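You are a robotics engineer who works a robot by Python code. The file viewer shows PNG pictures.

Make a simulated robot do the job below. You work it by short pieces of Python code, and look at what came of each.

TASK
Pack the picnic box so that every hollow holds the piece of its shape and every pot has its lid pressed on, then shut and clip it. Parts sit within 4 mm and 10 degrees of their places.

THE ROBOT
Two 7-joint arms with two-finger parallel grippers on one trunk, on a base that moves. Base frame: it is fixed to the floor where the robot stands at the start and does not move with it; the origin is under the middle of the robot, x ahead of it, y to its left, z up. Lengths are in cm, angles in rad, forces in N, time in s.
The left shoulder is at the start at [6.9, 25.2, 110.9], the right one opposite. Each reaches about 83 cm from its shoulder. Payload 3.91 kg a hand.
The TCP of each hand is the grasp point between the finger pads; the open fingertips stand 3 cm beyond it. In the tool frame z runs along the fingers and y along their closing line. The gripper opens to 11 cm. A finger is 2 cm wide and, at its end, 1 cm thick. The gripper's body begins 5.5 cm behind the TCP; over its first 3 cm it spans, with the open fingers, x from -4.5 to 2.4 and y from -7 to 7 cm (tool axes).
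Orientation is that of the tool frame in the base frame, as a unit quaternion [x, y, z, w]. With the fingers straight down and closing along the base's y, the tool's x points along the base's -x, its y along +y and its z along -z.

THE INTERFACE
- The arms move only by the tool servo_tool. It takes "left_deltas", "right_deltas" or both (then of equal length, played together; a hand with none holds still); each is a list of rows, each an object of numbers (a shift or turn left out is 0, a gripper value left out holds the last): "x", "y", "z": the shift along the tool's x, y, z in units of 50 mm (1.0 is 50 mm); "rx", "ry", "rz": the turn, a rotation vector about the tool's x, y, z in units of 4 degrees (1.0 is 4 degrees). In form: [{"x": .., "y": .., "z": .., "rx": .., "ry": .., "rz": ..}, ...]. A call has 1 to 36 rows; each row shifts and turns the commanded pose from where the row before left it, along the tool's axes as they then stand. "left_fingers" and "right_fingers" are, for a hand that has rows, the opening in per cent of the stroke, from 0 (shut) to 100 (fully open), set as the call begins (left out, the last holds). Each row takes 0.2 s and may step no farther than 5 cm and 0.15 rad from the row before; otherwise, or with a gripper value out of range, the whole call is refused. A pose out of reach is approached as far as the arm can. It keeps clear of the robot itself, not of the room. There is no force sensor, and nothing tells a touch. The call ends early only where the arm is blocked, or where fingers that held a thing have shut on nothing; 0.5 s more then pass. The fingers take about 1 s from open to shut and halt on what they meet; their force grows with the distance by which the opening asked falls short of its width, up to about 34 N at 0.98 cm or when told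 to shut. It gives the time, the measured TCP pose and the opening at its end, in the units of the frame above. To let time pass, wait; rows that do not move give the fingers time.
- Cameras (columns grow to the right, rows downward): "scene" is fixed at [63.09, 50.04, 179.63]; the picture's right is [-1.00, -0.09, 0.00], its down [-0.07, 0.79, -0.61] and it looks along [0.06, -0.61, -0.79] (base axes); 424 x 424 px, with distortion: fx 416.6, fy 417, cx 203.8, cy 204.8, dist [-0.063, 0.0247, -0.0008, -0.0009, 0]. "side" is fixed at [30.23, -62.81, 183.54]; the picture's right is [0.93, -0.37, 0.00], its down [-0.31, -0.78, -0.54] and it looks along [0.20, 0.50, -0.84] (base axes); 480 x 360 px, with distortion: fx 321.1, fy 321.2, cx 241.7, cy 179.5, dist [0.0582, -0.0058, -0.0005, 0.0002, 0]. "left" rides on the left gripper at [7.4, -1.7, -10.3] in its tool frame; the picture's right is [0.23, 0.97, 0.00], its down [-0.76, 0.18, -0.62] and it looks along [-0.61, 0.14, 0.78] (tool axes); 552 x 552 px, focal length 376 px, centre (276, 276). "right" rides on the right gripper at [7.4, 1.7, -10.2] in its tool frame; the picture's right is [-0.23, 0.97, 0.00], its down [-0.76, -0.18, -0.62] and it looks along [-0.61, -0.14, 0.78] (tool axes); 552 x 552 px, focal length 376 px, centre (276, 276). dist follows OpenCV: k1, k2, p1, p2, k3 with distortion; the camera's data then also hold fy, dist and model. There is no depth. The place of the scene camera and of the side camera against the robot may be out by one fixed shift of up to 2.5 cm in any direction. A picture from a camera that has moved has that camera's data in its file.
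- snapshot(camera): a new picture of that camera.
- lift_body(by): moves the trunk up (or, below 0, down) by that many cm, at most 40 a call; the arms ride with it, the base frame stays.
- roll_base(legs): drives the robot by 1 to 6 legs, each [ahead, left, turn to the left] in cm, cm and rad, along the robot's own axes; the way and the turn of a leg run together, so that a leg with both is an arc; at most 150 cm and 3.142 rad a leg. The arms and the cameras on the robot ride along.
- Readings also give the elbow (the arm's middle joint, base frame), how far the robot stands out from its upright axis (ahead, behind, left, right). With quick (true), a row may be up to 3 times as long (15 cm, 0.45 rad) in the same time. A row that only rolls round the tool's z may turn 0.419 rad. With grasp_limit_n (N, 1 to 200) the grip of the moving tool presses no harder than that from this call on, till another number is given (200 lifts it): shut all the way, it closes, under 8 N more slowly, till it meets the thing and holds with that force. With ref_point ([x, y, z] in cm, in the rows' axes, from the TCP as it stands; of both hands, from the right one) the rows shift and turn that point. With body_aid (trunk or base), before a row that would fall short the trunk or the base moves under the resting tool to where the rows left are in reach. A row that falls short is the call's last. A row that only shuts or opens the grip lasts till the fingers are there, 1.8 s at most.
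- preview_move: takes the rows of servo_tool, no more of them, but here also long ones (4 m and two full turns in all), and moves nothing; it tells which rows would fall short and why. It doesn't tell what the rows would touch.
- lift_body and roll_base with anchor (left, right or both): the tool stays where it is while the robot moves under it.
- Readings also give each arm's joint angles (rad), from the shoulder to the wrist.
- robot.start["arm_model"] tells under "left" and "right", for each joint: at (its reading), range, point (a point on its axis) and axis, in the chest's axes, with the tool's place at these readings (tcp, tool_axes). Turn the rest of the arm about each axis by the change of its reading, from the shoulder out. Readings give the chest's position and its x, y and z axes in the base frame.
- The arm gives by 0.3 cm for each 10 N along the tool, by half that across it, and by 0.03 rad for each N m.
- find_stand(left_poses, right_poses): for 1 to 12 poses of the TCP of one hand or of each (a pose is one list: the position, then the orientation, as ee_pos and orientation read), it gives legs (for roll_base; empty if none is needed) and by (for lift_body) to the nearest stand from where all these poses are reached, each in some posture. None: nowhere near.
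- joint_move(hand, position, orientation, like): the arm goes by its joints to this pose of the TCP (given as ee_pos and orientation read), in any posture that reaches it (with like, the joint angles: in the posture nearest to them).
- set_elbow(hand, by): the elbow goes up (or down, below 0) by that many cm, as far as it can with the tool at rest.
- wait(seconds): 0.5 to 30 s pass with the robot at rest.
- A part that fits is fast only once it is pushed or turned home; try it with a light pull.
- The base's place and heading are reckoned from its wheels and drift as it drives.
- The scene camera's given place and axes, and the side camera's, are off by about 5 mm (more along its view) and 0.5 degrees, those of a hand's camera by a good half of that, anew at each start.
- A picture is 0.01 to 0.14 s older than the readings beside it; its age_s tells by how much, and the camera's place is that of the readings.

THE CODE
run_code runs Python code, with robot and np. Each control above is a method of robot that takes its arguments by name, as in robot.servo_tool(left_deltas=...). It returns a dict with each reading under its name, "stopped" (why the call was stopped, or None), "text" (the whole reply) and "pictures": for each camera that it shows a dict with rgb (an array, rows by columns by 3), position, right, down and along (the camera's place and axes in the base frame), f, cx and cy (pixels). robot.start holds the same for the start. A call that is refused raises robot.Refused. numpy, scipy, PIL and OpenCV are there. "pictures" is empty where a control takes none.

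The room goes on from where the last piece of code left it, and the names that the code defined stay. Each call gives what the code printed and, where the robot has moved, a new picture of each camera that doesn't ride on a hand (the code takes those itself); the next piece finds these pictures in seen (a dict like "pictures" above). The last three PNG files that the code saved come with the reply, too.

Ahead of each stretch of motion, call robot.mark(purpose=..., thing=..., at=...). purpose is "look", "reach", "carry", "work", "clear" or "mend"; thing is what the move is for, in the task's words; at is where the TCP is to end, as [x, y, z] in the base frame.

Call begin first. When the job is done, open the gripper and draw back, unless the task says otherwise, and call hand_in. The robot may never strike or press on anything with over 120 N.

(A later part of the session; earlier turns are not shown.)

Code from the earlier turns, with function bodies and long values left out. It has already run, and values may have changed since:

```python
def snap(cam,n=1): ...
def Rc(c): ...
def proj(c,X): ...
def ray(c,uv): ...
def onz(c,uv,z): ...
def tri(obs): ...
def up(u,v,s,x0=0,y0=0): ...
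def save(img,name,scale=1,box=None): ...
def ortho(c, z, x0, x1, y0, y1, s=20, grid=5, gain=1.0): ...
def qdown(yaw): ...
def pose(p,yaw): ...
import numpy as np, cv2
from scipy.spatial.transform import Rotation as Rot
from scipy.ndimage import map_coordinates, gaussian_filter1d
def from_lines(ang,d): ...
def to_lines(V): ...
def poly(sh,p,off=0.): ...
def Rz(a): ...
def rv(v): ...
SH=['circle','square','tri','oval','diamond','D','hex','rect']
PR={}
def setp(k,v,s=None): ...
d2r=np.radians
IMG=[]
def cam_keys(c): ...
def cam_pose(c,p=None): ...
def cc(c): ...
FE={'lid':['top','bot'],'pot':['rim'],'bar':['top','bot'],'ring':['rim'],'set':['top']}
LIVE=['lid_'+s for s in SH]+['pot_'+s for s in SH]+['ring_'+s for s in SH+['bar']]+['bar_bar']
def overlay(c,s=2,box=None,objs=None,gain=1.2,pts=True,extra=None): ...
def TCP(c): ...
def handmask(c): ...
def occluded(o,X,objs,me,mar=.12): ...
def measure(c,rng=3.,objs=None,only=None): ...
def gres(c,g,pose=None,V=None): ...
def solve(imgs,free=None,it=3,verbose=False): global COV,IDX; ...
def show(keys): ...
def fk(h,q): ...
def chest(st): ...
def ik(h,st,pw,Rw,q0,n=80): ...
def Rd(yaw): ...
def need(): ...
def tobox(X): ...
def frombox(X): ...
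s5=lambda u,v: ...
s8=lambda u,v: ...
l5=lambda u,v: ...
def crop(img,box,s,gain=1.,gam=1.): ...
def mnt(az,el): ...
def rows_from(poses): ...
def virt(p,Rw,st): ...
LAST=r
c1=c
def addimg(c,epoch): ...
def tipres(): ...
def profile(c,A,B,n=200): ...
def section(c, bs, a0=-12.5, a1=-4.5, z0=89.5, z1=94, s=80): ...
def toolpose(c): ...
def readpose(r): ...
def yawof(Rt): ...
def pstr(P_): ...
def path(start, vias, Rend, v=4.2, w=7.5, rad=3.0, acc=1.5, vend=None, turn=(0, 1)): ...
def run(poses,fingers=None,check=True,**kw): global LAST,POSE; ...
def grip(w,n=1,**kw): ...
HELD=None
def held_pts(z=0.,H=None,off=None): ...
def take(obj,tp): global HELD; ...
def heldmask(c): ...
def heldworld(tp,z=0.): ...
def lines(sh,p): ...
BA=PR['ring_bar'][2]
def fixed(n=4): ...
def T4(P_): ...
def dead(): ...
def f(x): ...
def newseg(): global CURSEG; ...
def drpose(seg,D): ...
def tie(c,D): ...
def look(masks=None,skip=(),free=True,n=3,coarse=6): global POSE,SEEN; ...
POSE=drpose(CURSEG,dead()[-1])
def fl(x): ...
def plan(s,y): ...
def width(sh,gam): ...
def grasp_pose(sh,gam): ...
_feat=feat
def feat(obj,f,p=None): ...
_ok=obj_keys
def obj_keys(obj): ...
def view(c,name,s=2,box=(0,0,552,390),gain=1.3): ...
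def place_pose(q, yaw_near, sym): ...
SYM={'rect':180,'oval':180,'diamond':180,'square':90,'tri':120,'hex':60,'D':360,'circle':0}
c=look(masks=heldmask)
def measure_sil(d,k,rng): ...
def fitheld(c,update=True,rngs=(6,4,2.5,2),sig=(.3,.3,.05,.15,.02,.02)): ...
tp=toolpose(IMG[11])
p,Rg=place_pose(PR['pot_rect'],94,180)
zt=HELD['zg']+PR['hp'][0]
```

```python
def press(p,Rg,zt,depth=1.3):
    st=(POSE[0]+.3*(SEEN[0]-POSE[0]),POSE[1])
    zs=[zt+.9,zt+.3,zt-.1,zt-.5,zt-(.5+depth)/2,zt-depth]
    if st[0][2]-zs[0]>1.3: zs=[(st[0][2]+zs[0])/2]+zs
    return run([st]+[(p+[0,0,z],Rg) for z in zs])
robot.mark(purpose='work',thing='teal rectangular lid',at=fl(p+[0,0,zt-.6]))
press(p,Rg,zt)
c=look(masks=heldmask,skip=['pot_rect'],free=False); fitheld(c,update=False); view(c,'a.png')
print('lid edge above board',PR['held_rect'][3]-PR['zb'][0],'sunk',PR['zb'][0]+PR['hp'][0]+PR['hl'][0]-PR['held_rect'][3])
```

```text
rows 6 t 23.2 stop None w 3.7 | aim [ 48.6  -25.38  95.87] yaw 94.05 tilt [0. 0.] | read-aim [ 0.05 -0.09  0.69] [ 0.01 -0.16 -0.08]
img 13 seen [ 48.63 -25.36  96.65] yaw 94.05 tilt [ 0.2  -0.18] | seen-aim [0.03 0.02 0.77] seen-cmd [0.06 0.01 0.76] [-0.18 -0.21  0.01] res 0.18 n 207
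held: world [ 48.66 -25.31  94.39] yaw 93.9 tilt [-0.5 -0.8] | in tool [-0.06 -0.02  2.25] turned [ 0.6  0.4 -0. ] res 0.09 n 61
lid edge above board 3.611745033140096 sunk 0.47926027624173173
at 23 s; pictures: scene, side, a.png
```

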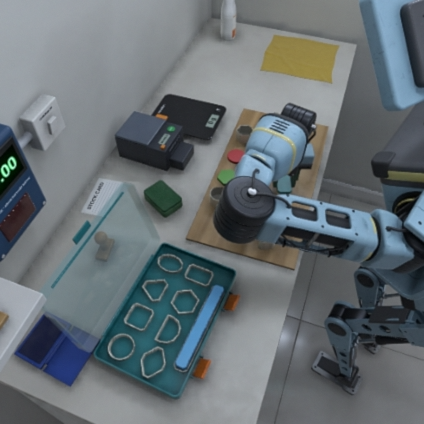

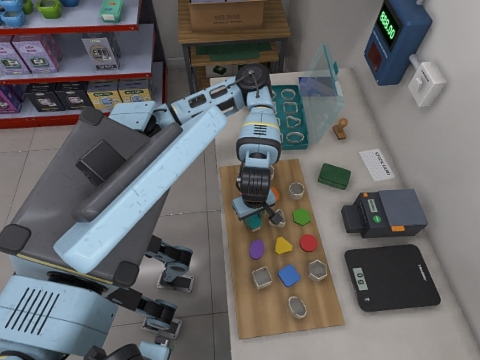

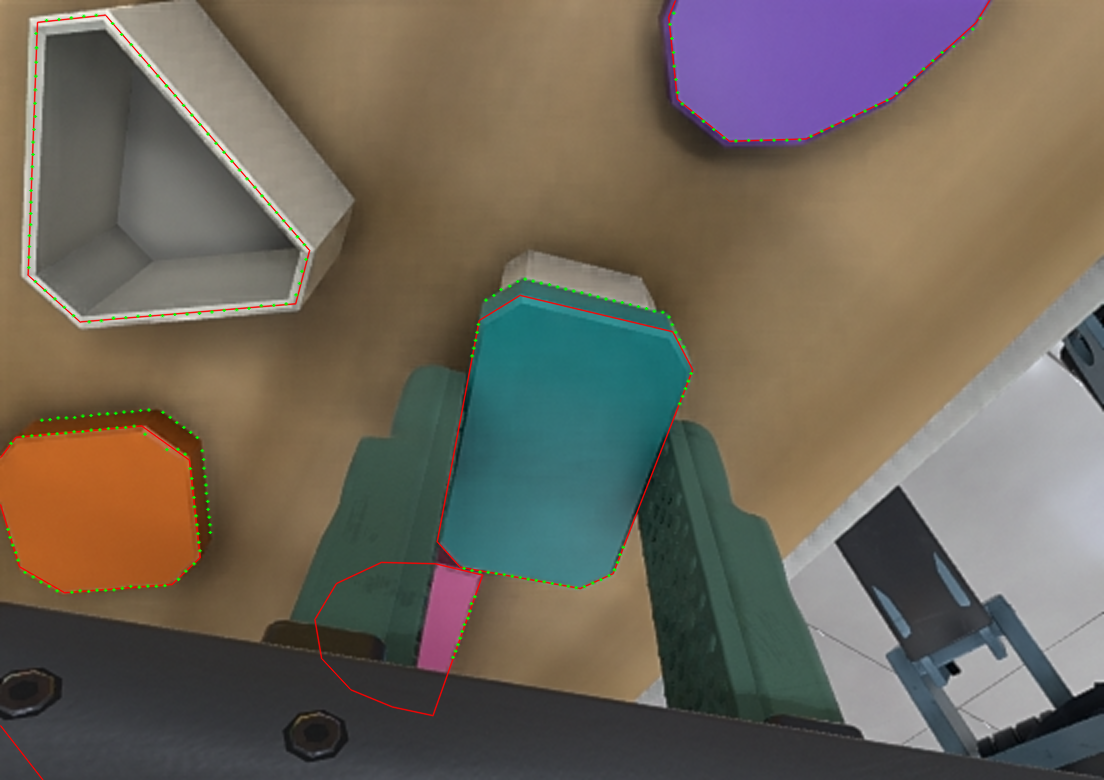

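```python
run([POSE,(POSE[0]-[0,0,.35],POSE[1])])
c=look(masks=heldmask,skip=['pot_rect'],free=False); fitheld(c,update=False)
print('sunk',PR['zb'][0]+PR['hp'][0]+PR['hl'][0]-PR['held_rect'][3])
ca=c
run(path(POSE,[[*POSE[0][:2],98.3]],POSE[1],acc=.8,vend=1.5))
c=look(masks=heldmask,skip=['pot_rect'],free=False); fitheld(c,update=False)
save(np.hstack([crop(k['rgb'],(200,90,380,320),3,1.3) for k in(IMG[13],ca,c)]),'a.png')
```

```text
rows 1 t 23.6 stop None w 3.7 | aim [ 48.57 -25.37  95.54] yaw 94.04 tilt [-0.01  0.01] | read-aim [ 0.06 -0.11  1.02] [-0.   -0.17 -0.07]
img 14 seen [ 48.6  -25.37  96.65] yaw 94.03 tilt [ 0.27 -0.21] | seen-aim [ 0.03 -0.01  1.1 ] seen-cmd [ 0.04 -0.01  1.1 ] [-0.22 -0.28 -0.  ] res 0.16 n 206
held: world [ 48.64 -25.33  94.4 ] yaw 93.9 tilt [-0.6 -0.8] | in tool [-0.05 -0.03  2.25] turned [ 0.5  0.4 -0. ] res 0.11 n 61
sunk 0.4814609069280351
rows 4 t 24.7 stop None w 3.7 | aim [ 48.56 -25.36  98.3 ] yaw 94.03 tilt [-0.01  0.01] | read-aim [ 0.04 -0.13 -0.08] [ 0.15 -0.01  0.11]
img 15 seen [ 48.61 -25.33  98.35] yaw 94.05 tilt [ 0.05 -0.06] | seen-aim [0.05 0.03 0.05] seen-cmd [0.05 0.03 0.05] [-0.08 -0.06  0.03] res 0.15 n 207
held: world [ 48.62 -25.26  96.06] yaw 94.0 tilt [-0.3  0.1] | in tool [-0.08 -0.02  2.29] turned [-0.1  0.2 -0.1] res 0.09 n 59
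at 25 s; pictures: scene, side, a.png
```

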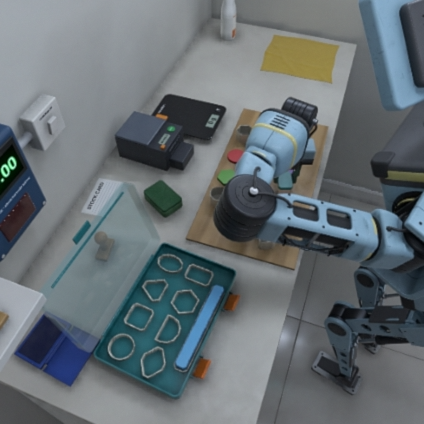

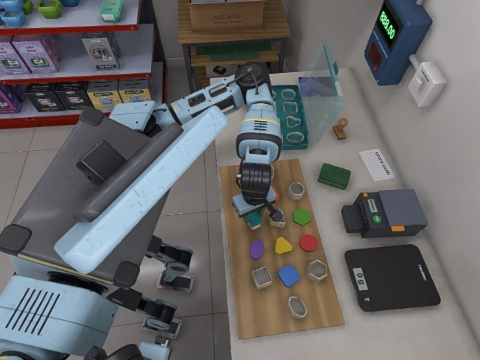

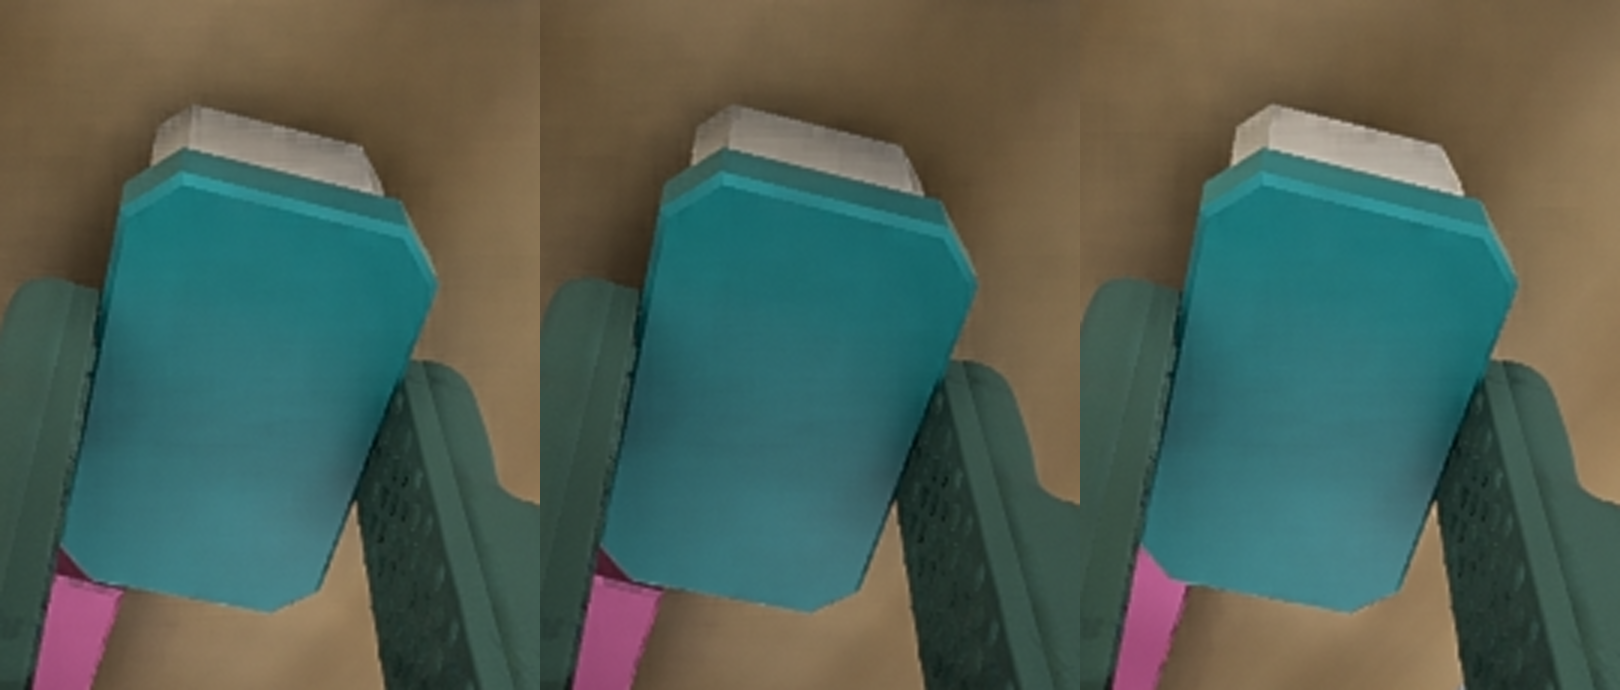

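```python
LIVE.remove('pot_rect'); HELD['h']=3.65; HELD['below']=toolpose(ca)[0][2]-PR['zb'][0]; fitheld(c)
RING={'circle':(5.56,11.1),'square':(5.56,3.7),'tri':(5.56,-3.7),'oval':(5.56,-11.1),'diamond':(-2.03,11.1),'D':(-2.14,3.7),'hex':(-2.03,-3.7),'rect':(-2.03,-11.1)}
def to_box(sh,yaw,via=(),zt=102.2,zh=99.4,turn=(.08,.9)):
    p,Rg=place_pose(np.r_[PR['ring_'+sh][:2],BA],yaw,SYM[sh])
    robot.mark(purpose='carry',thing=NAME[sh]+' pot with its lid',at=fl(p+[0,0,97]))
    run(path(POSE,[[*POSE[0][:2],zt]]+list(via)+[p+[0,0,zt],p+[0,0,zh]],Rg,rad=[3]+[12]*len(via)+[2],turn=turn))
    c=look(masks=heldmask,skip=['set_bar']); show(['ring_'+sh,'zr','zb']); fitheld(c,update=False); view(c,'a.png'); return c
NAME={'rect':'rectangular','oval':'oval','diamond':'diamond','square':'square','tri':'triangular','hex':'hexagonal','D':'half-round','circle':'round'}
c=to_box('rect',-20)
print(LAST['text'])
```

```text
held: world [ 48.62 -25.26  96.06] yaw 94.0 tilt [-0.3  0.1] | in tool [-0.08 -0.02  2.29] turned [-0.1  0.2 -0.1] res 0.09 n 59
rows 21 t 29.6 stop None w 3.7 | aim [68.89  2.62 99.4 ] yaw -19.83 tilt [-0.  0.] | read-aim [-0.07 -0.03  0.12] [0.13 0.09 0.02]
img 16 seen [68.93  2.65 99.44] yaw -19.94 tilt [-0.13  0.13] | seen-aim [0.03 0.03 0.04] seen-cmd [0.02 0.03 0.03] [ 0.1   0.11 -0.09] res 0.08 n 178
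ring_rect [ 68.91   2.58 -20.  ] +- [0.03 0.03 0.4 ]
zr [92.1] +- [0.08]
zb [90.81] +- [0.07]
held: world [68.98  2.59 97.15] yaw -20.3 tilt [0.3 0.4] | in tool [-0.07 -0.04  2.3 ] turned [0.  0.1 0.3] res 0.10 n 32
time: 29.6
left_ee_pos: [68.82, 2.59, 99.52]
left_orientation: [0.172, 0.985, 0.001, -0.001]
left_grip_width: 3.7
left_joint angles: [2.267, 1.48, -1.546, 1.911, -1.482, 1.77, -2.457]
left_elbow: [51.12, 26.92, 112.12]
right_ee_pos: [15.49, -56.8, 111.95]
right_orientation: [0.292, 0.957, 0.0, 0.0]
right_grip_width: 11.0
right_joint angles: [0.536, 2.068, 0.536, 2.327, 2.309, -1.588, 0.894]
right_elbow: [-14.7, -64.02, 128.24]
left joints allow a turn about the tool's z of: [0.524, -5.411]
trunk travel left (down, up): [-37.4, 14.1]
robot x, y, heading: [8.15, -14.28, -0.585]
stands out: [46.2, 30.0, 64.4, 61.6]
chest position: [12.21, -17.12, 111.93]
chest axes: [[0.7263, -0.4871, -0.485], [0.557, 0.8305, 0.0], [0.4028, -0.2702, 0.8745]]
at 30 s; pictures: scene, side, a.png
```

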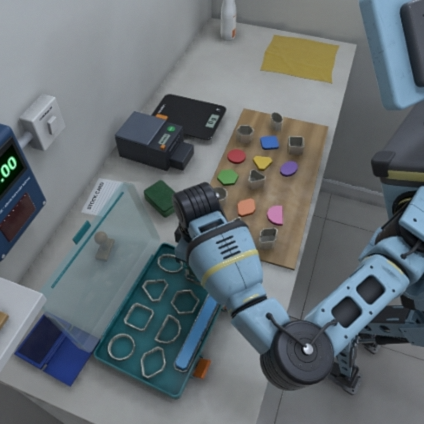

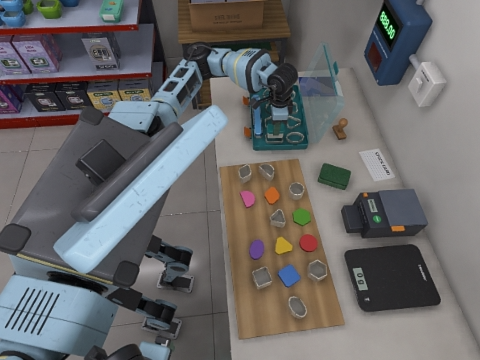

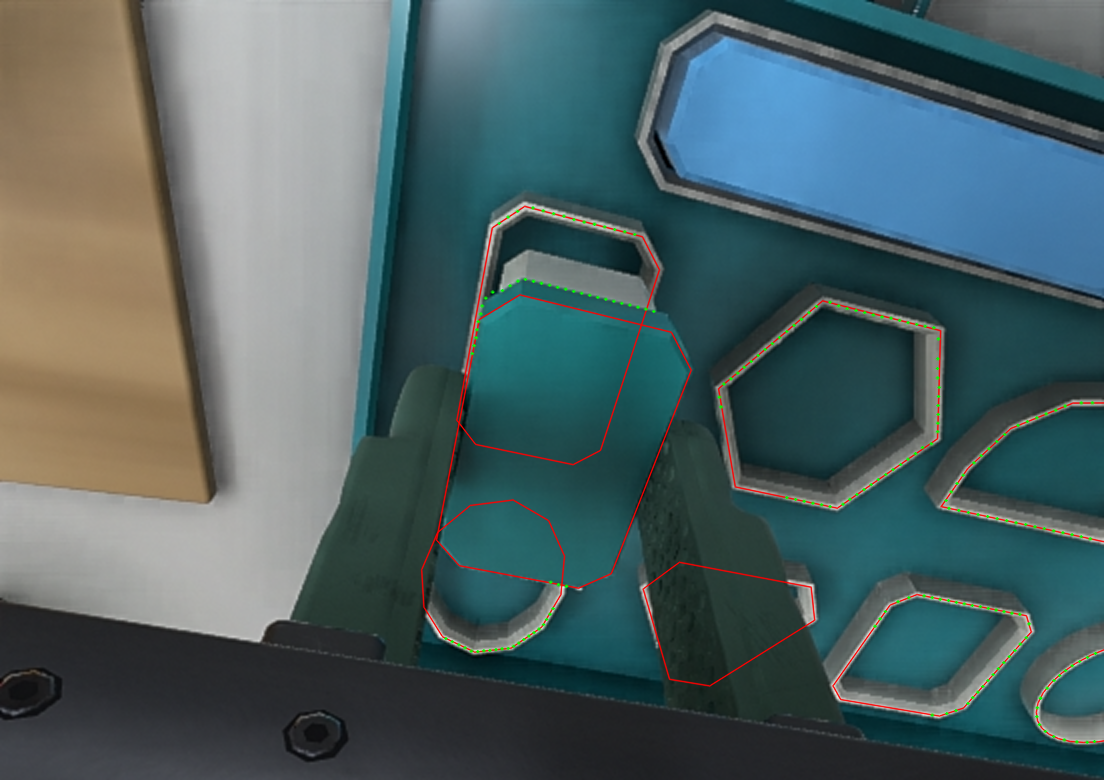

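```python
RH=1.0
def lower(sh,yaw,over=.2):
    p,Rg=place_pose(np.r_[PR['ring_'+sh][:2],BA],yaw,SYM[sh]); z=PR['zr'][0]-RH+HELD['below']
    st=(POSE[0]+.3*(SEEN[0]-POSE[0]),POSE[1])
    run([st]+[(p+[0,0,z+d],Rg) for d in(1.8,1.15,.6,.15,-over)])
    c=look(masks=heldmask,skip=['set_bar'],free=False); fitheld(c,update=False)
    print('pot bottom below rim',PR['zr'][0]-(SEEN[0][2]-HELD['below'])); view(c,'a.png'); return c
c=lower('rect',-20)
```

```text
rows 5 t 30.8 stop None w 3.7 | aim [68.85  2.63 96.77] yaw -19.83 tilt [0. 0.] | read-aim [-0.1   0.    0.22] [ 0.21 -0.15  0.02]
img 17 seen [68.84  2.61 97.08] yaw -19.97 tilt [-0.02  0.09] | seen-aim [-0.01 -0.02  0.31] seen-cmd [-0.01 -0.01  0.32] [ 0.09  0.02 -0.14] res 0.11 n 114
held: world [68.89  2.57 94.83] yaw -20.2 tilt [ 0.5 -0. ] | in tool [-0.06 -0.02  2.25] turned [-0.3 -0.1  0.1] res 0.13 n 42
pot bottom below rim 0.8921237718089117
at 31 s; pictures: scene, side, a.png
```

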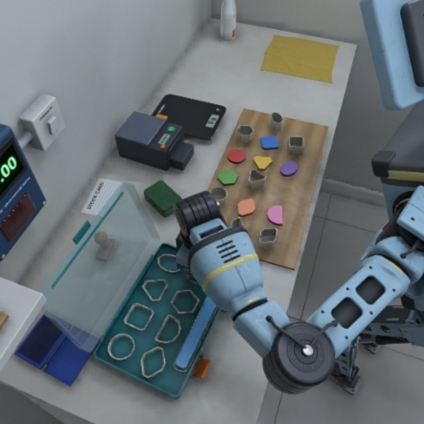

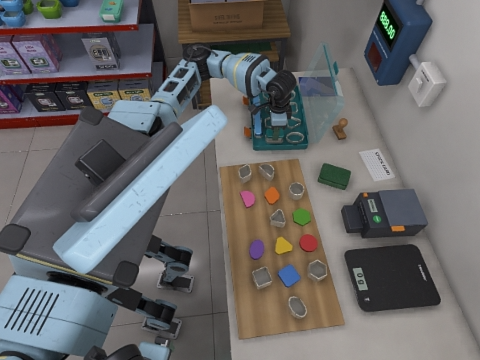

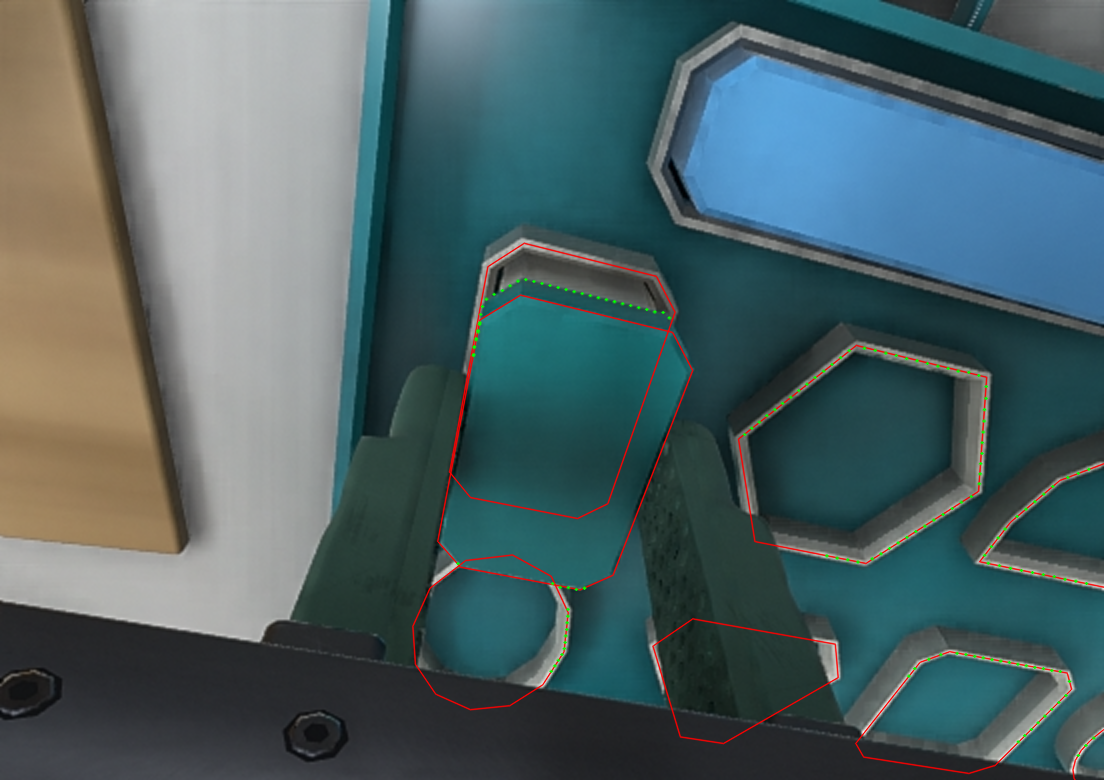

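```python
RH=.9
def release(sh,extra=1.0):
    global HELD
    robot.mark(purpose='clear',thing=NAME[sh]+' pot with its lid',at=fl(POSE[0]))
    q=PR['held_'+sh]; setp('set_'+sh,q[:4],[.3,.3,.05,.3]); LIVE.append('set_'+sh); LIVE.remove('ring_'+sh)
    grip(LAST['left_grip_width']+extra); HELD=None
release('rect')
def fingerclear(p,yaw,w,obst,t=1.05):
    best=[]
    for nme,V in obst.items():
        m=99
        for s in(1,-1):
            G=np.array([[x,s*(w/2+y)] for x in np.linspace(-1,1,7) for y in np.linspace(0,t,4)])@Rz(d2r(yaw))[:2,:2].T+p[:2]
            m=min(m,min(-cv2.pointPolygonTest(V[:,:2].astype(np.float32),(float(g[0]),float(g[1])),True) for g in G))
        best.append((round(m,2),nme))
    return sorted(best)[:2]
GAM={'circle':-10,'D':-270,'oval':0,'hex':-30,'diamond':54,'tri':-30,'square':90}
RY={'circle':10,'D':70,'oval':-20,'hex':10,'diamond':34,'tri':70,'square':70}
for sh in GAM:
    p,Rg,w=grasp_pose(sh,GAM[sh]); ob={o:feat(o,'top') for o in LIVE if o[:3] in('lid','pot') and o!='lid_'+sh}
    ob2={s:poly(s,PR['s_'+s],.3)@Rz(BA)[:2,:2].T+PR['ring_'+s][:2] for s in SH if s!=sh}
    off=width(sh,RY[sh]+20)[1]
    print(sh,'w %.2f yaw %.0f'%(w,yawof(Rg)),fingerclear(p,yawof(Rg),w+1.6,ob),'box',fingerclear(PR['ring_'+sh][:2]+Rz(BA)[:2,:2]@off,RY[sh],w+1,ob2))
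plan('circle',(-10,-10,10))
```

```text
rows 1 t 31.6 stop None w 4.71 | aim [68.84  2.62 96.76] yaw -19.83 tilt [0. 0.] | read-aim [ 0.06 -0.01  0.09] [ 0.22 -0.04  0.02]
circle w 5.29 yaw -10 [(1.18, 'lid_hex'), (1.57, 'pot_hex')] box [(0.79, 'square'), (3.19, 'diamond')]
D w 3.96 yaw -90 [(1.25, 'lid_diamond'), (5.44, 'pot_diamond')] box [(1.68, 'square'), (3.77, 'diamond')]
oval w 4.20 yaw 53 [(1.23, 'lid_tri'), (4.18, 'pot_square')] box [(0.95, 'tri'), (3.87, 'rect')]
hex w 5.23 yaw 10 [(1.67, 'lid_circle'), (2.0, 'pot_circle')] box [(0.88, 'D'), (1.4, 'rect')]
diamond w 4.62 yaw 24 [(2.65, 'pot_D'), (2.82, 'pot_circle')] box [(1.5, 'D'), (1.5, 'circle')]
tri w 4.85 yaw 55 [(0.48, 'lid_circle'), (1.5, 'lid_oval')] box [(1.43, 'hex'), (3.94, 'square')]
square w 4.95 yaw 100 [(0.96, 'pot_square'), (1.18, 'pot_hex')] box [(1.68, 'D'), (4.19, 'tri')]
circle (-10, -10, 10) every row is in reach
at 32 s; pictures: scene, side
```

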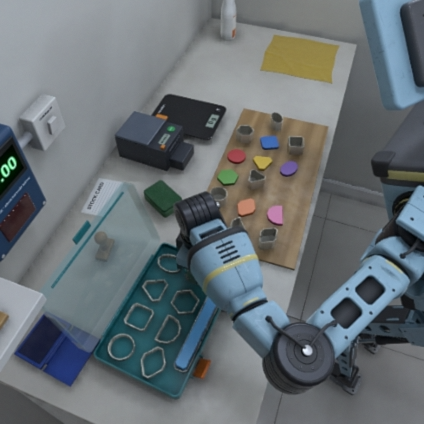

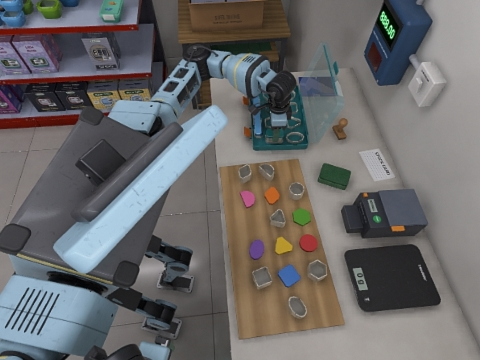

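```python
def sets(): return [o for o in LIVE if o.startswith('set')]
def pick(sh,gam,via=(),zt=101,open_late=False,mar=1.6,turn=(.08,.92)):
    p,Rg,w=grasp_pose(sh,gam)
    robot.mark(purpose='reach',thing=NAME[sh]+' lid',at=fl(p))
    run(path(POSE,[[*POSE[0][:2],zt]]+list(via)+[[*p[:2],101],[*p[:2],98.3]],Rg,rad=[2.5]+[12]*len(via)+[2.5],turn=turn),fingers=None if open_late else w+mar)
    c=look(skip=sets()); show(['lid_'+sh,'zb']); assert c['rms']<.4
    p,Rg,w=grasp_pose(sh,gam)
    run(path((POSE[0]+.3*(SEEN[0]-POSE[0]),POSE[1]),[p+[0,0,2],p],Rg,rad=1,vend=.6),fingers=w+mar)
    grip(0)
    c=look(skip=sets()+['lid_'+sh]); take('lid_'+sh,SEEN); HELD['zg']=SEEN[0][2]-PR['zb'][0]
    fitheld(c,sig=(.3,.3,.05,.03,.003,.003)); view(c,'b.png',1.5)
    assert abs(LAST['left_grip_width']-w)<.25,(LAST['left_grip_width'],w)
    return c
def to_pot(sh,yaw,turn=(.12,.9)):
    p,Rg=place_pose(PR['pot_'+sh],yaw,SYM[sh]); zt=HELD['zg']+PR['zb'][0]+PR['hp'][0]
    robot.mark(purpose='carry',thing=NAME[sh]+' lid',at=fl(p+[0,0,zt]))
    run(path(POSE,[[*POSE[0][:2],101],p+[0,0,101],p+[0,0,zt+2.2]],Rg,rad=[3,1.6],turn=turn))
    c=look(masks=heldmask,skip=sets()); show(['pot_'+sh]); fitheld(c,update=False); view(c,'a.png'); return c
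c=pick('circle',-10)
c=to_pot('circle',-10)
```

```text
rows 15 t 35.0 stop None w 6.93 | aim [ 61.48 -37.57  98.3 ] yaw -10.00 tilt [-0.  0.] | read-aim [-0.07 -0.14  0.05] [ 0.11 -0.01  0.13]
img 18 seen [ 61.5  -37.61  98.41] yaw -9.98 tilt [-0.02  0.03] | seen-aim [ 0.02 -0.04  0.11] seen-cmd [ 0.02 -0.03  0.09] [0.05 0.02 0.02] res 0.17 n 247
lid_circle [ 61.48 -37.58  -0.  ] +- [0.03 0.03 0.06]
zb [90.81] +- [0.07]
rows 5 t 36.3 stop None w 6.93 | aim [ 61.48 -37.58  93.94] yaw -10.00 tilt [-0.  0.] | read-aim [ 0.03 -0.03 -0.13] [ 0.1  -0.12  0.13]
rows 1 t 37.3 stop None w 5.21 | aim [ 61.48 -37.58  93.94] yaw -10.00 tilt [-0.  0.] | read-aim [ 0.01 -0.03 -0.13] [ 0.1  -0.12  0.13]
img 19 seen [ 61.54 -37.6   93.88] yaw -9.92 tilt [-0.06 -0.02] | seen-aim [ 0.06 -0.01 -0.06] seen-cmd [ 0.06 -0.01 -0.02] [-0.02  0.06  0.07] res 0.21 n 134
held: world [ 61.48 -37.6   91.6 ] yaw -0.7 tilt [-0. -0.] | in tool [ 0.06 -0.01  2.28] turned [ 0.  -0.   0.7] res 0.18 n 63
rows 10 t 39.7 stop None w 5.21 | aim [ 65.87 -20.74  99.37] yaw -10.00 tilt [0. 0.] | read-aim [ 0.01 -0.24 -0.1 ] [ 0.11 -0.01  0.13]
img 20 seen [ 65.85 -20.83  99.44] yaw -9.95 tilt [-0.01 -0.02] | seen-aim [-0.02 -0.09  0.07] seen-cmd [-0.01 -0.08  0.06] [-0.02  0.02  0.05] res 0.29 n 130
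pot_circle [ 65.81 -20.73  -0.  ] +- [0.02 0.02 0.06]
held: world [ 65.78 -20.84  97.15] yaw -1.0 tilt [ 0.1 -0.5] | in tool [ 0.07 -0.02  2.29] turned [-0.2 -0.5  0.3] res 0.11 n 64
at 40 s; pictures: scene, side, b.png, a.png
```

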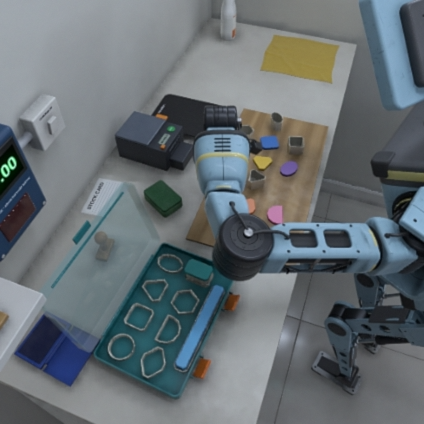

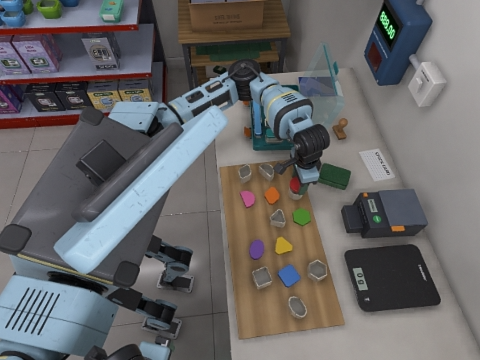

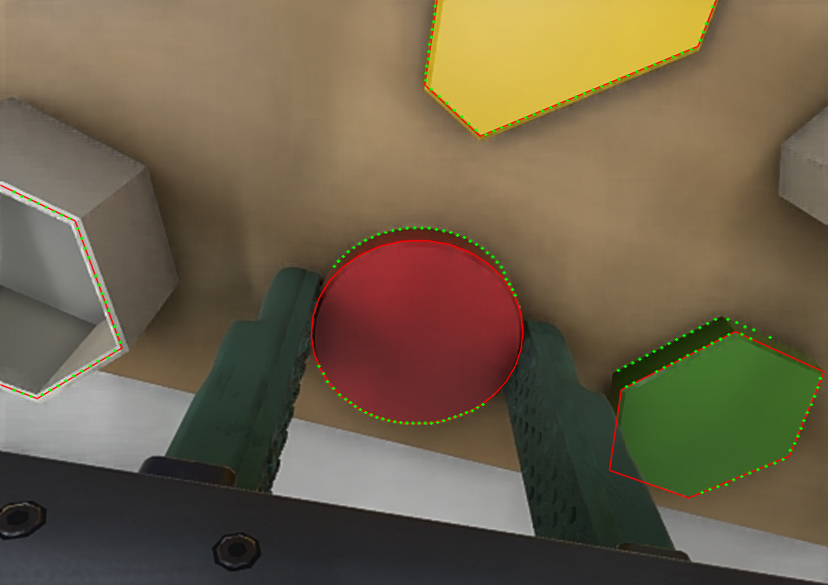

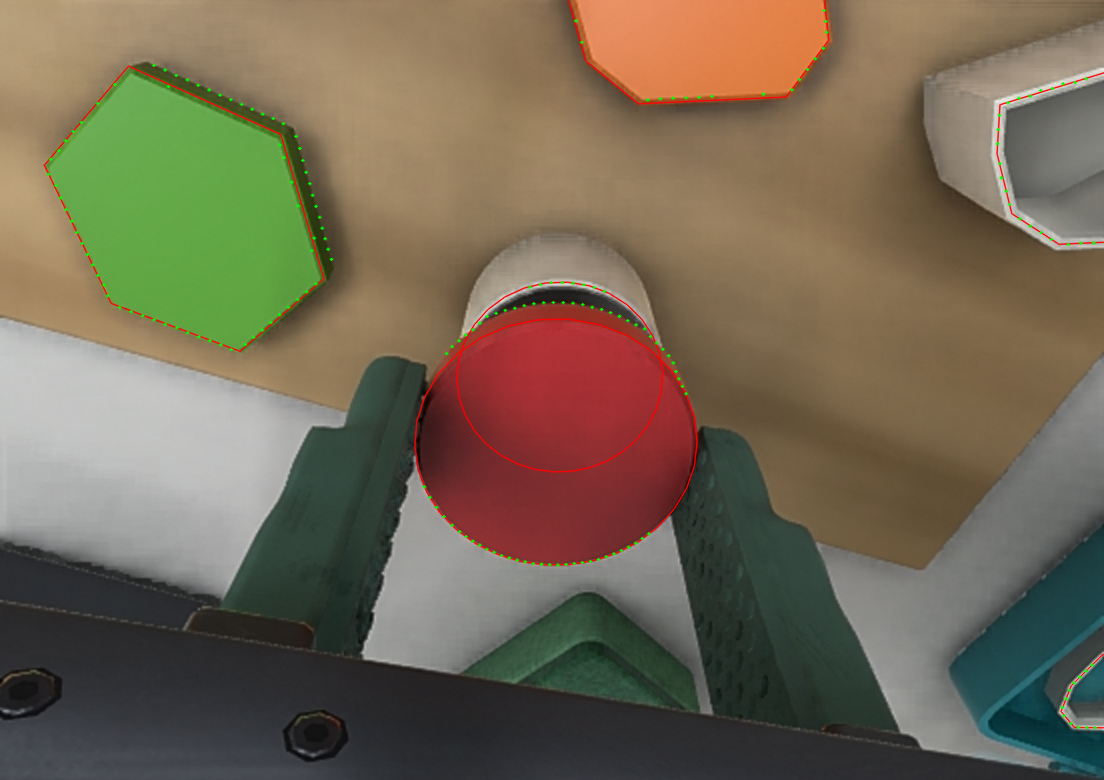

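```python
def seat(sh,yaw,depth=1.4):
    p,Rg=place_pose(PR['pot_'+sh],yaw,SYM[sh]); zt=HELD['zg']+PR['zb'][0]+PR['hp'][0]
    robot.mark(purpose='work',thing=NAME[sh]+' lid',at=fl(p+[0,0,zt-.5]))
    press(p,Rg,zt,depth)
    ca=look(masks=heldmask,skip=sets()+['pot_'+sh],free=False); fitheld(ca,update=False); view(ca,'b.png',1.5)
    sunk=PR['zb'][0]+PR['hp'][0]+PR['hl'][0]-PR['held_'+sh][3]; print('SUNK %.2f'%sunk); assert .38<sunk<.65
    HELD['below']=SEEN[0][2]-PR['zb'][0]+.03; HELD['h']=3.65
    run(path(POSE,[[*POSE[0][:2],98.3]],POSE[1],acc=.8,vend=1.5))
    c=look(masks=heldmask,skip=sets()+['pot_'+sh]); fitheld(c,sig=(.1,.1,.03,.1,.02,.02))
    save(np.hstack([crop(k['rgb'],(190,90,380,320),3,1.3) for k in(ca,c)]),'a.png'); return c
c=seat('circle',-10)
```

```text
rows 7 t 41.4 stop None w 5.24 | aim [ 65.87 -20.73  95.76] yaw -10.00 tilt [0. 0.] | read-aim [ 0.01 -0.06  0.89] [-0.03 -0.34  0.13]
img 21 seen [ 65.89 -20.74  96.67] yaw -10.02 tilt [0.26 0.03] | seen-aim [ 0.02 -0.01  0.91] seen-cmd [ 0.02 -0.04  0.94] [ 0.04 -0.26 -0.02] res 0.37 n 99
held: world [ 65.87 -20.74  94.34] yaw -0.4 tilt [-0.1 -0.4] | in tool [ 0.03 -0.    2.33] turned [ 0.2 -0.1 -0.4] res 0.12 n 62
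SUNK 0.52
rows 4 t 42.6 stop None w 5.2 | aim [ 65.87 -20.71  98.3 ] yaw -10.00 tilt [-0. -0.] | read-aim [0.05 0.04 0.05] [ 0.1  -0.24  0.13]
img 22 seen [ 65.96 -20.69  98.3 ] yaw -9.96 tilt [-0.01  0.01] | seen-aim [ 0.09  0.01 -0.  ] seen-cmd [0.09 0.02 0.  ] [0.01 0.01 0.05] res 0.45 n 121
held: world [ 65.92 -20.69  95.99] yaw -0.5 tilt [-0.1  0.4] | in tool [ 0.05 -0.    2.3 ] turned [ 0.2  0.4 -0.2] res 0.10 n 62
at 43 s; pictures: scene, side, b.png, a.png
```

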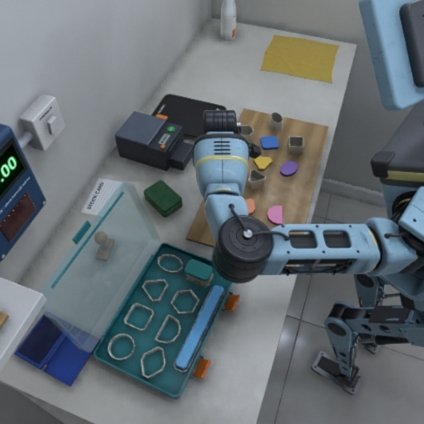

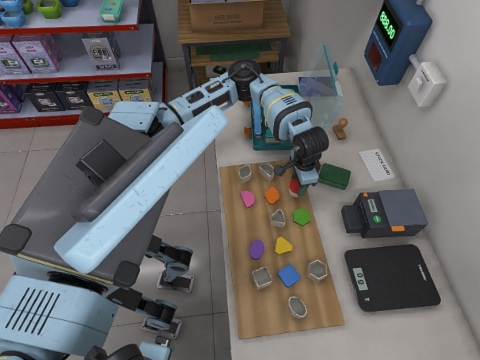

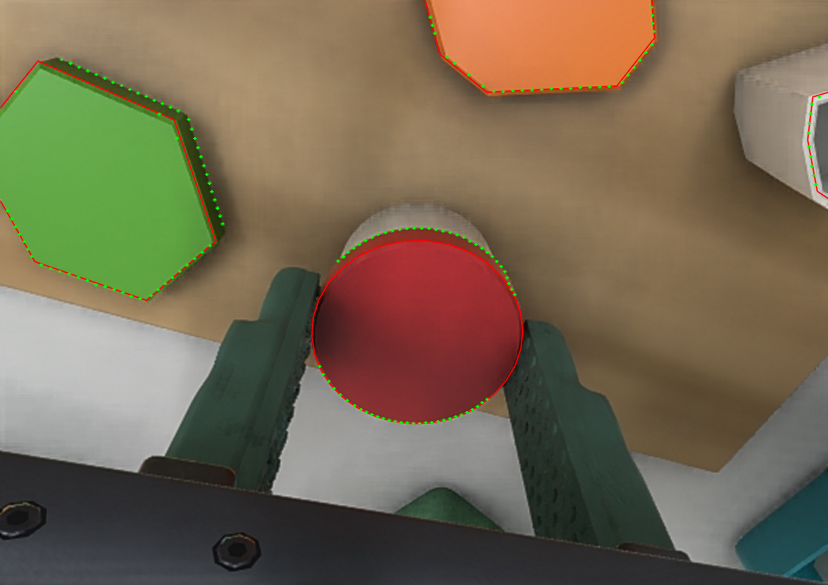

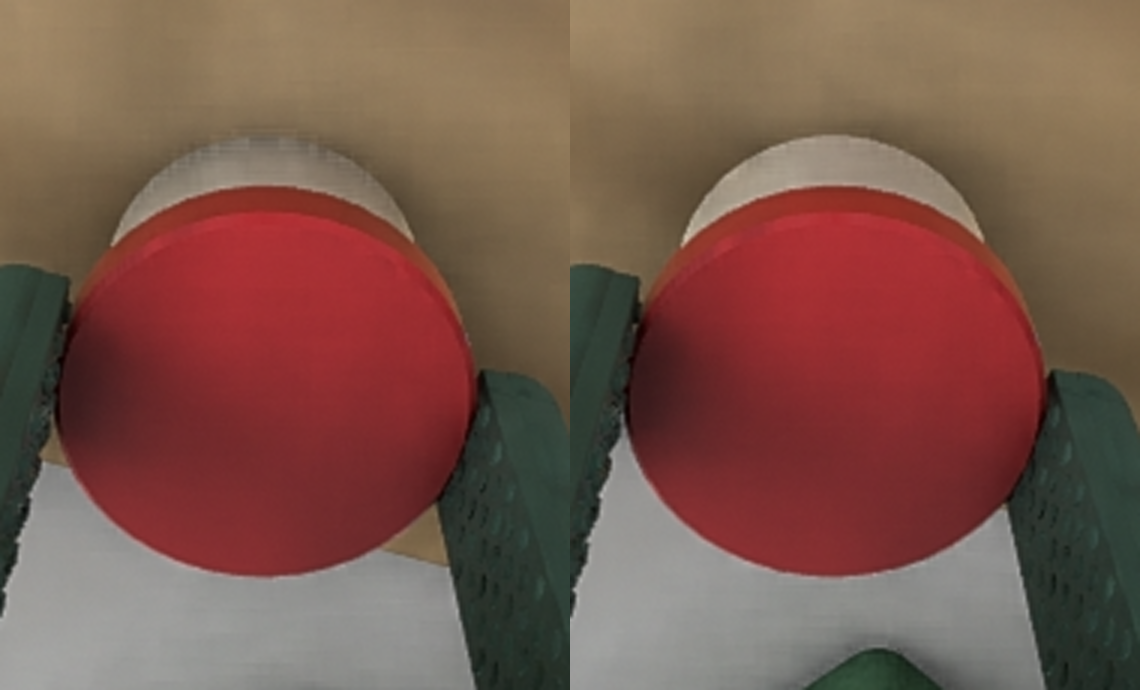

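```python
def to_box(sh,yaw,via=(),zt=102.3,ze=None,zh=99.4,turn=(.08,.9)):
    if 'pot_'+sh in LIVE: LIVE.remove('pot_'+sh)
    p,Rg=place_pose(np.r_[PR['ring_'+sh][:2],BA],yaw,SYM[sh])
    robot.mark(purpose='carry',thing=NAME[sh]+' pot with its lid',at=fl(p+[0,0,97.05]))
    run(path(POSE,[[*POSE[0][:2],zt]]+list(via)+[p+[0,0,ze or zt],p+[0,0,zh]],Rg,rad=[3]+[12]*len(via)+[2],turn=turn))
    c=look(masks=heldmask,skip=sets()); show(['ring_'+sh,'zr','zb']); fitheld(c,update=False); view(c,'a.png'); return c
c=to_box('circle',5,via=[[73,6,102.3]],ze=100.8)
```

```text
rows 16 t 46.4 stop None w 5.2 | aim [83.68 20.81 99.4 ] yaw 5.00 tilt [0. 0.] | read-aim [-0.13  0.01  0.04] [0.11 0.12 0.16]
img 23 seen [83.65 20.8  99.35] yaw 5.03 tilt [-0.1   0.04] | seen-aim [-0.03 -0.   -0.05] seen-cmd [-0.02 -0.01 -0.04] [0.04 0.09 0.02] res 0.12 n 102
ring_circle [ 83.64  20.83 -19.  ] +- [0.04 0.03 0.06]
zr [92.06] +- [0.07]
zb [90.73] +- [0.07]
held: world [83.6  20.81 97.05] yaw 14.1 tilt [-0.6  0.3] | in tool [0.05 0.01 2.3 ] turned [ 0.4 -0.1  0.4] res 0.15 n 62
at 46 s; pictures: scene, side, a.png
```

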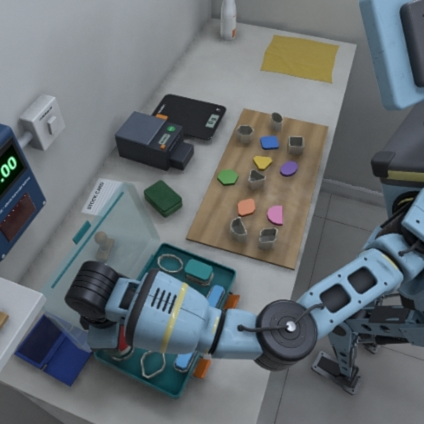

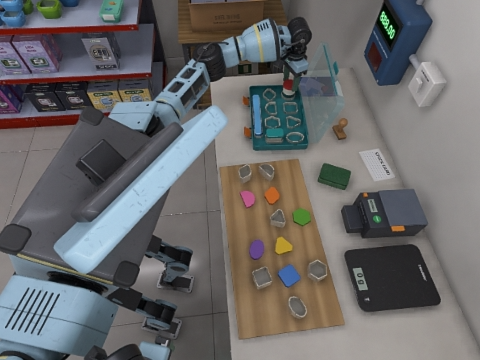

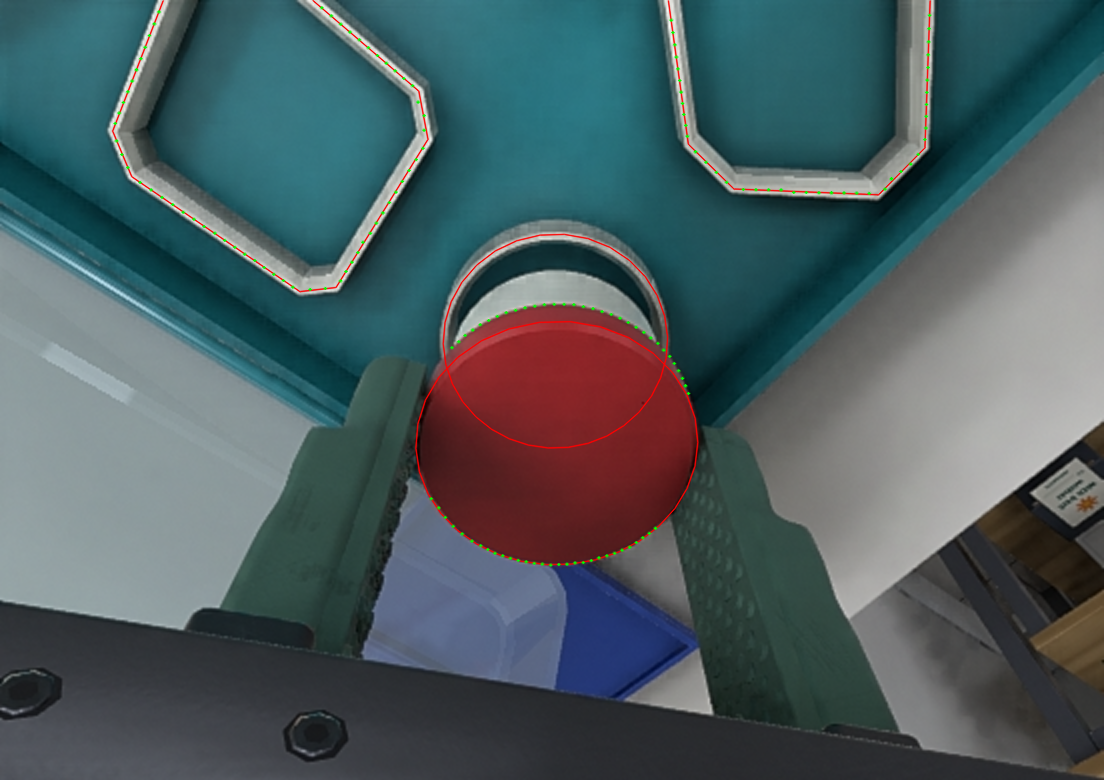

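```python
chrom=lambda x:(x+6)/(x+6).sum(-1,keepdims=True)
COL={}
for s in SH:
    u=np.clip(np.round(proj(cc(c1),feat('lid_'+s,'top').mean(0))).astype(int),0,545); COL[s]=chrom(c1['rgb'][u[1]-4:u[1]+5,u[0]-4:u[0]+5].mean((0,1)))
def sil(d,k,rng):
    C=cc(d); o=C['position']; mask=handmask(d); rgb=d['rgb'].astype(np.float32); out=[]; ts=np.arange(-rng-3,rng+3.01,.25); col=COL[k.split('_')[1]]
    for f in('top','bot'):
        V=feat(k,f); n=len(V); U_=[];K=[]
        for i in range(n):
            A,B=V[i],V[(i+1)%n]; nn=np.array([(B-A)[1],-(B-A)[0],0]); nn/=np.linalg.norm(nn)
            if (nn@(o-A)>0)!=(f=='bot'): continue
            a,b=proj(C,A),proj(C,B); l=np.linalg.norm(b-a); e=(b-a)/l; nr=np.array([e[1],-e[0]]); nr*=np.sign((proj(C,A+.01*nn)-a)@nr)
            m=max(1,int(l/6)); X=A+((np.arange(m)+.5)/m)[:,None]*(B-A)
            for uv in proj(C,X)[~occluded(o,X,d['objs'],k,.2)]:
                if not(2<uv[0]<549 and 2<uv[1]<549) or mask[int(uv[1]+.5),int(uv[0]+.5)]: continue
                G=(uv+ts[:,None]*nr).astype(np.float32)[None]; pr=cv2.remap(rgb,G[...,0],G[...,1],cv2.INTER_LINEAR)[0]
                dc=np.linalg.norm(chrom(pr)-col,axis=1); g=gaussian_filter1d(dc,3,order=1)*4; g[np.abs(ts)>rng]=0; j=g.argmax()
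                if g[j]<.02: continue
                gm=np.linalg.norm(gaussian_filter1d(pr,2,axis=0,order=1),axis=1); w=gm[max(0,j-5):j+6]**3; t=(ts[max(0,j-5):j+6]*w).sum()/w.sum()
                U_.append(uv+t*nr); K.append(i)
        if len(K)>2: out.append(dict(obj=k,f=f,k=np.array(K),uv=np.array(U_),d=ray(d,np.array(U_))@d['R0'].T))
    return out
_measure=measure
def measure(c,rng=3.,objs=None,only=None):
    _measure(c,rng,objs,only)
    if c['name']=='left' and not only:
        o=cam_pose(c)[0]
        near={g['obj'] for g in c['obs'] if g['obj'].startswith('lid') and np.linalg.norm(feat(g['obj'],'top').mean(0)-o)<32}
        c['obs']=[g for g in c['obs'] if g['obj'] not in near]+[g for k in near for g in sil(c,k,max(rng,3))]
for i in range(2):
    for k in IMG[5:]: measure(k,2.5)
    solve.c=.7; solve(IMG,it=3)
print([round(k['rms'],2) for k in IMG]); show(['zb','zr','hp','hl','ol','cam_left'])
SEEN=toolpose(c); POSE=drpose(CURSEG,dead()[-1])
c=lower('circle',5,over=.15)
if PR['zr'][0]-(SEEN[0][2]-HELD['below'])>.75: release('circle')
plan('D',(-91,-70,70))
```

```text
[0.19, 0.18, 0.15, 0.12, 0.14, 0.23, 0.19, 0.1, 0.09, 0.09, 0.12, 0.17, 0.16, 0.18, 0.17, 0.14, 0.08, 0.1, 0.13, 0.12, 0.12, 0.13, 0.14, 0.12]
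zb [90.74] +- [0.07]
zr [92.08] +- [0.07]
hp [3.3] +- [0.01]
hl [0.8] +- [0.01]
ol [0.31] +- [0.]
cam_left [ 0.09  0.37 -0.25 -0.19 -0.13  0.29] +- [0.04 0.03 0.03 0.01 0.04 0.05]
rows 5 t 47.7 stop None w 5.2 | aim [83.68 20.85 96.98] yaw 5.00 tilt [0. 0.] | read-aim [0.01 0.18 0.04] [0.11 0.12 0.27]
img 24 seen [83.64 20.85 97.03] yaw 5.05 tilt [-0.16  0.07] | seen-aim [-0.04  0.01  0.06] seen-cmd [-0.04  0.    0.04] [0.07 0.16 0.04] res 0.10 n 119
held: world [83.57 20.84 94.82] yaw 13.9 tilt [-0.   0.7] | in tool [ 0.06 -0.02  2.21] turned [-0.1  0.2  0.6] res 0.11 n 64
pot bottom below rim 0.9978162857952952
rows 1 t 48.3 stop None w 6.2 | aim [83.68 20.85 96.99] yaw 5.01 tilt [0. 0.] | read-aim [0.   0.18 0.04] [0.11 0.12 0.26]
D (-91, -70, 70) every row is in reach
at 48 s; pictures: scene, side, a.png
```

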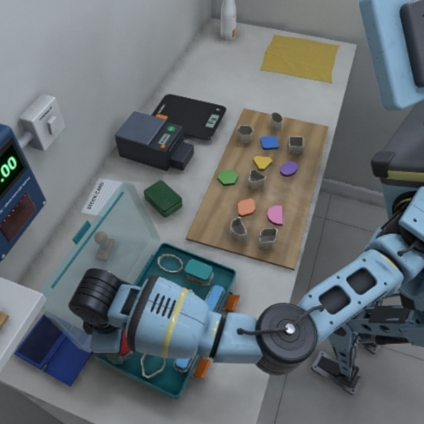

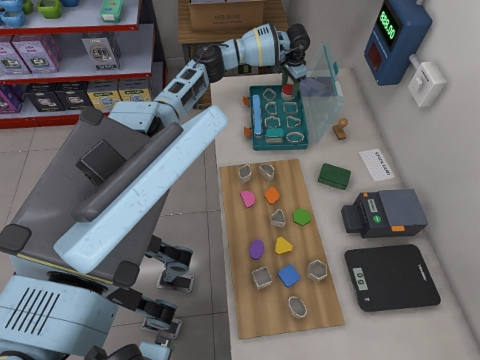

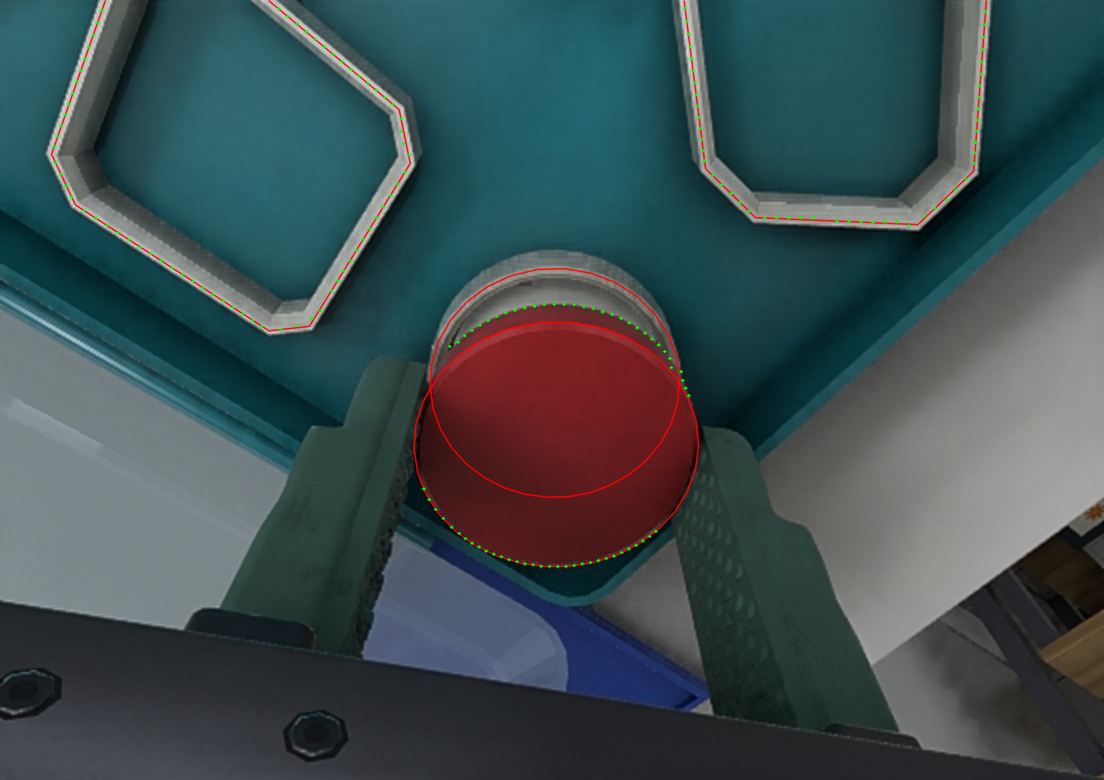

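```python
c=pick('D',-270,zt=100.6,open_late=True,turn=(.2,.95))
c=to_pot('D',-70)
```

```text
rows 20 t 52.7 stop None w 6.2 | aim [ 50.86 -16.86  98.3 ] yaw -90.52 tilt [-0. -0.] | read-aim [0.1  0.05 0.14] [-0.24 -0.4  -0.12]
img 25 seen [ 50.96 -16.9   98.3 ] yaw -90.58 tilt [ 0.19 -0.01] | seen-aim [ 0.1  -0.04  0.  ] seen-cmd [ 0.1  -0.03  0.01] [-0.   -0.18 -0.05] res 0.13 n 123
lid_D [ 50.83 -16.87 179.66] +- [0.02 0.02 0.15]
zb [90.74] +- [0.07]
rows 5 t 54.0 stop None w 5.61 | aim [ 50.84 -16.87  93.87] yaw -90.34 tilt [-0. -0.] | read-aim [-0.06 -0.   -0.02] [-0.08 -0.24  0.18]
rows 1 t 54.8 stop None w 3.92 | aim [ 50.84 -16.87  93.87] yaw -90.34 tilt [-0. -0.] | read-aim [-0.05 -0.   -0.02] [-0.24 -0.24  0.18]
img 26 seen [ 50.74 -16.85  93.91] yaw -90.16 tilt [ 0.1 -0. ] | seen-aim [-0.1   0.01  0.03] seen-cmd [-0.07  0.01  0.03] [-0.   -0.1   0.16] res 0.16 n 61
held: world [ 50.72 -16.92  91.53] yaw 179.5 tilt [ 0.  -0.1] | in tool [-0.07 -0.02  2.37] turned [-0.1  0.   0.1] res 0.15 n 36
rows 9 t 57.0 stop None w 3.94 | aim [ 60.52 -10.3   99.41] yaw -69.66 tilt [-0.  0.] | read-aim [ 0.1  -0.08 -0.05] [-0.07 -0.09  0.27]
img 27 seen [ 60.57 -10.35  99.44] yaw -69.56 tilt [0.01 0.03] | seen-aim [ 0.05 -0.05  0.04] seen-cmd [ 0.04 -0.05  0.04] [ 0.02 -0.01  0.09] res 0.10 n 53
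pot_D [ 60.53 -10.36 200.04] +- [0.02 0.02 0.12]
held: world [ 60.57 -10.37  97.07] yaw -160.0 tilt [-0.4 -0.5] | in tool [-0.02 -0.01  2.38] turned [-0.3 -0.6  0.1] res 0.15 n 60
at 57 s; pictures: scene, side, b.png, a.png
```

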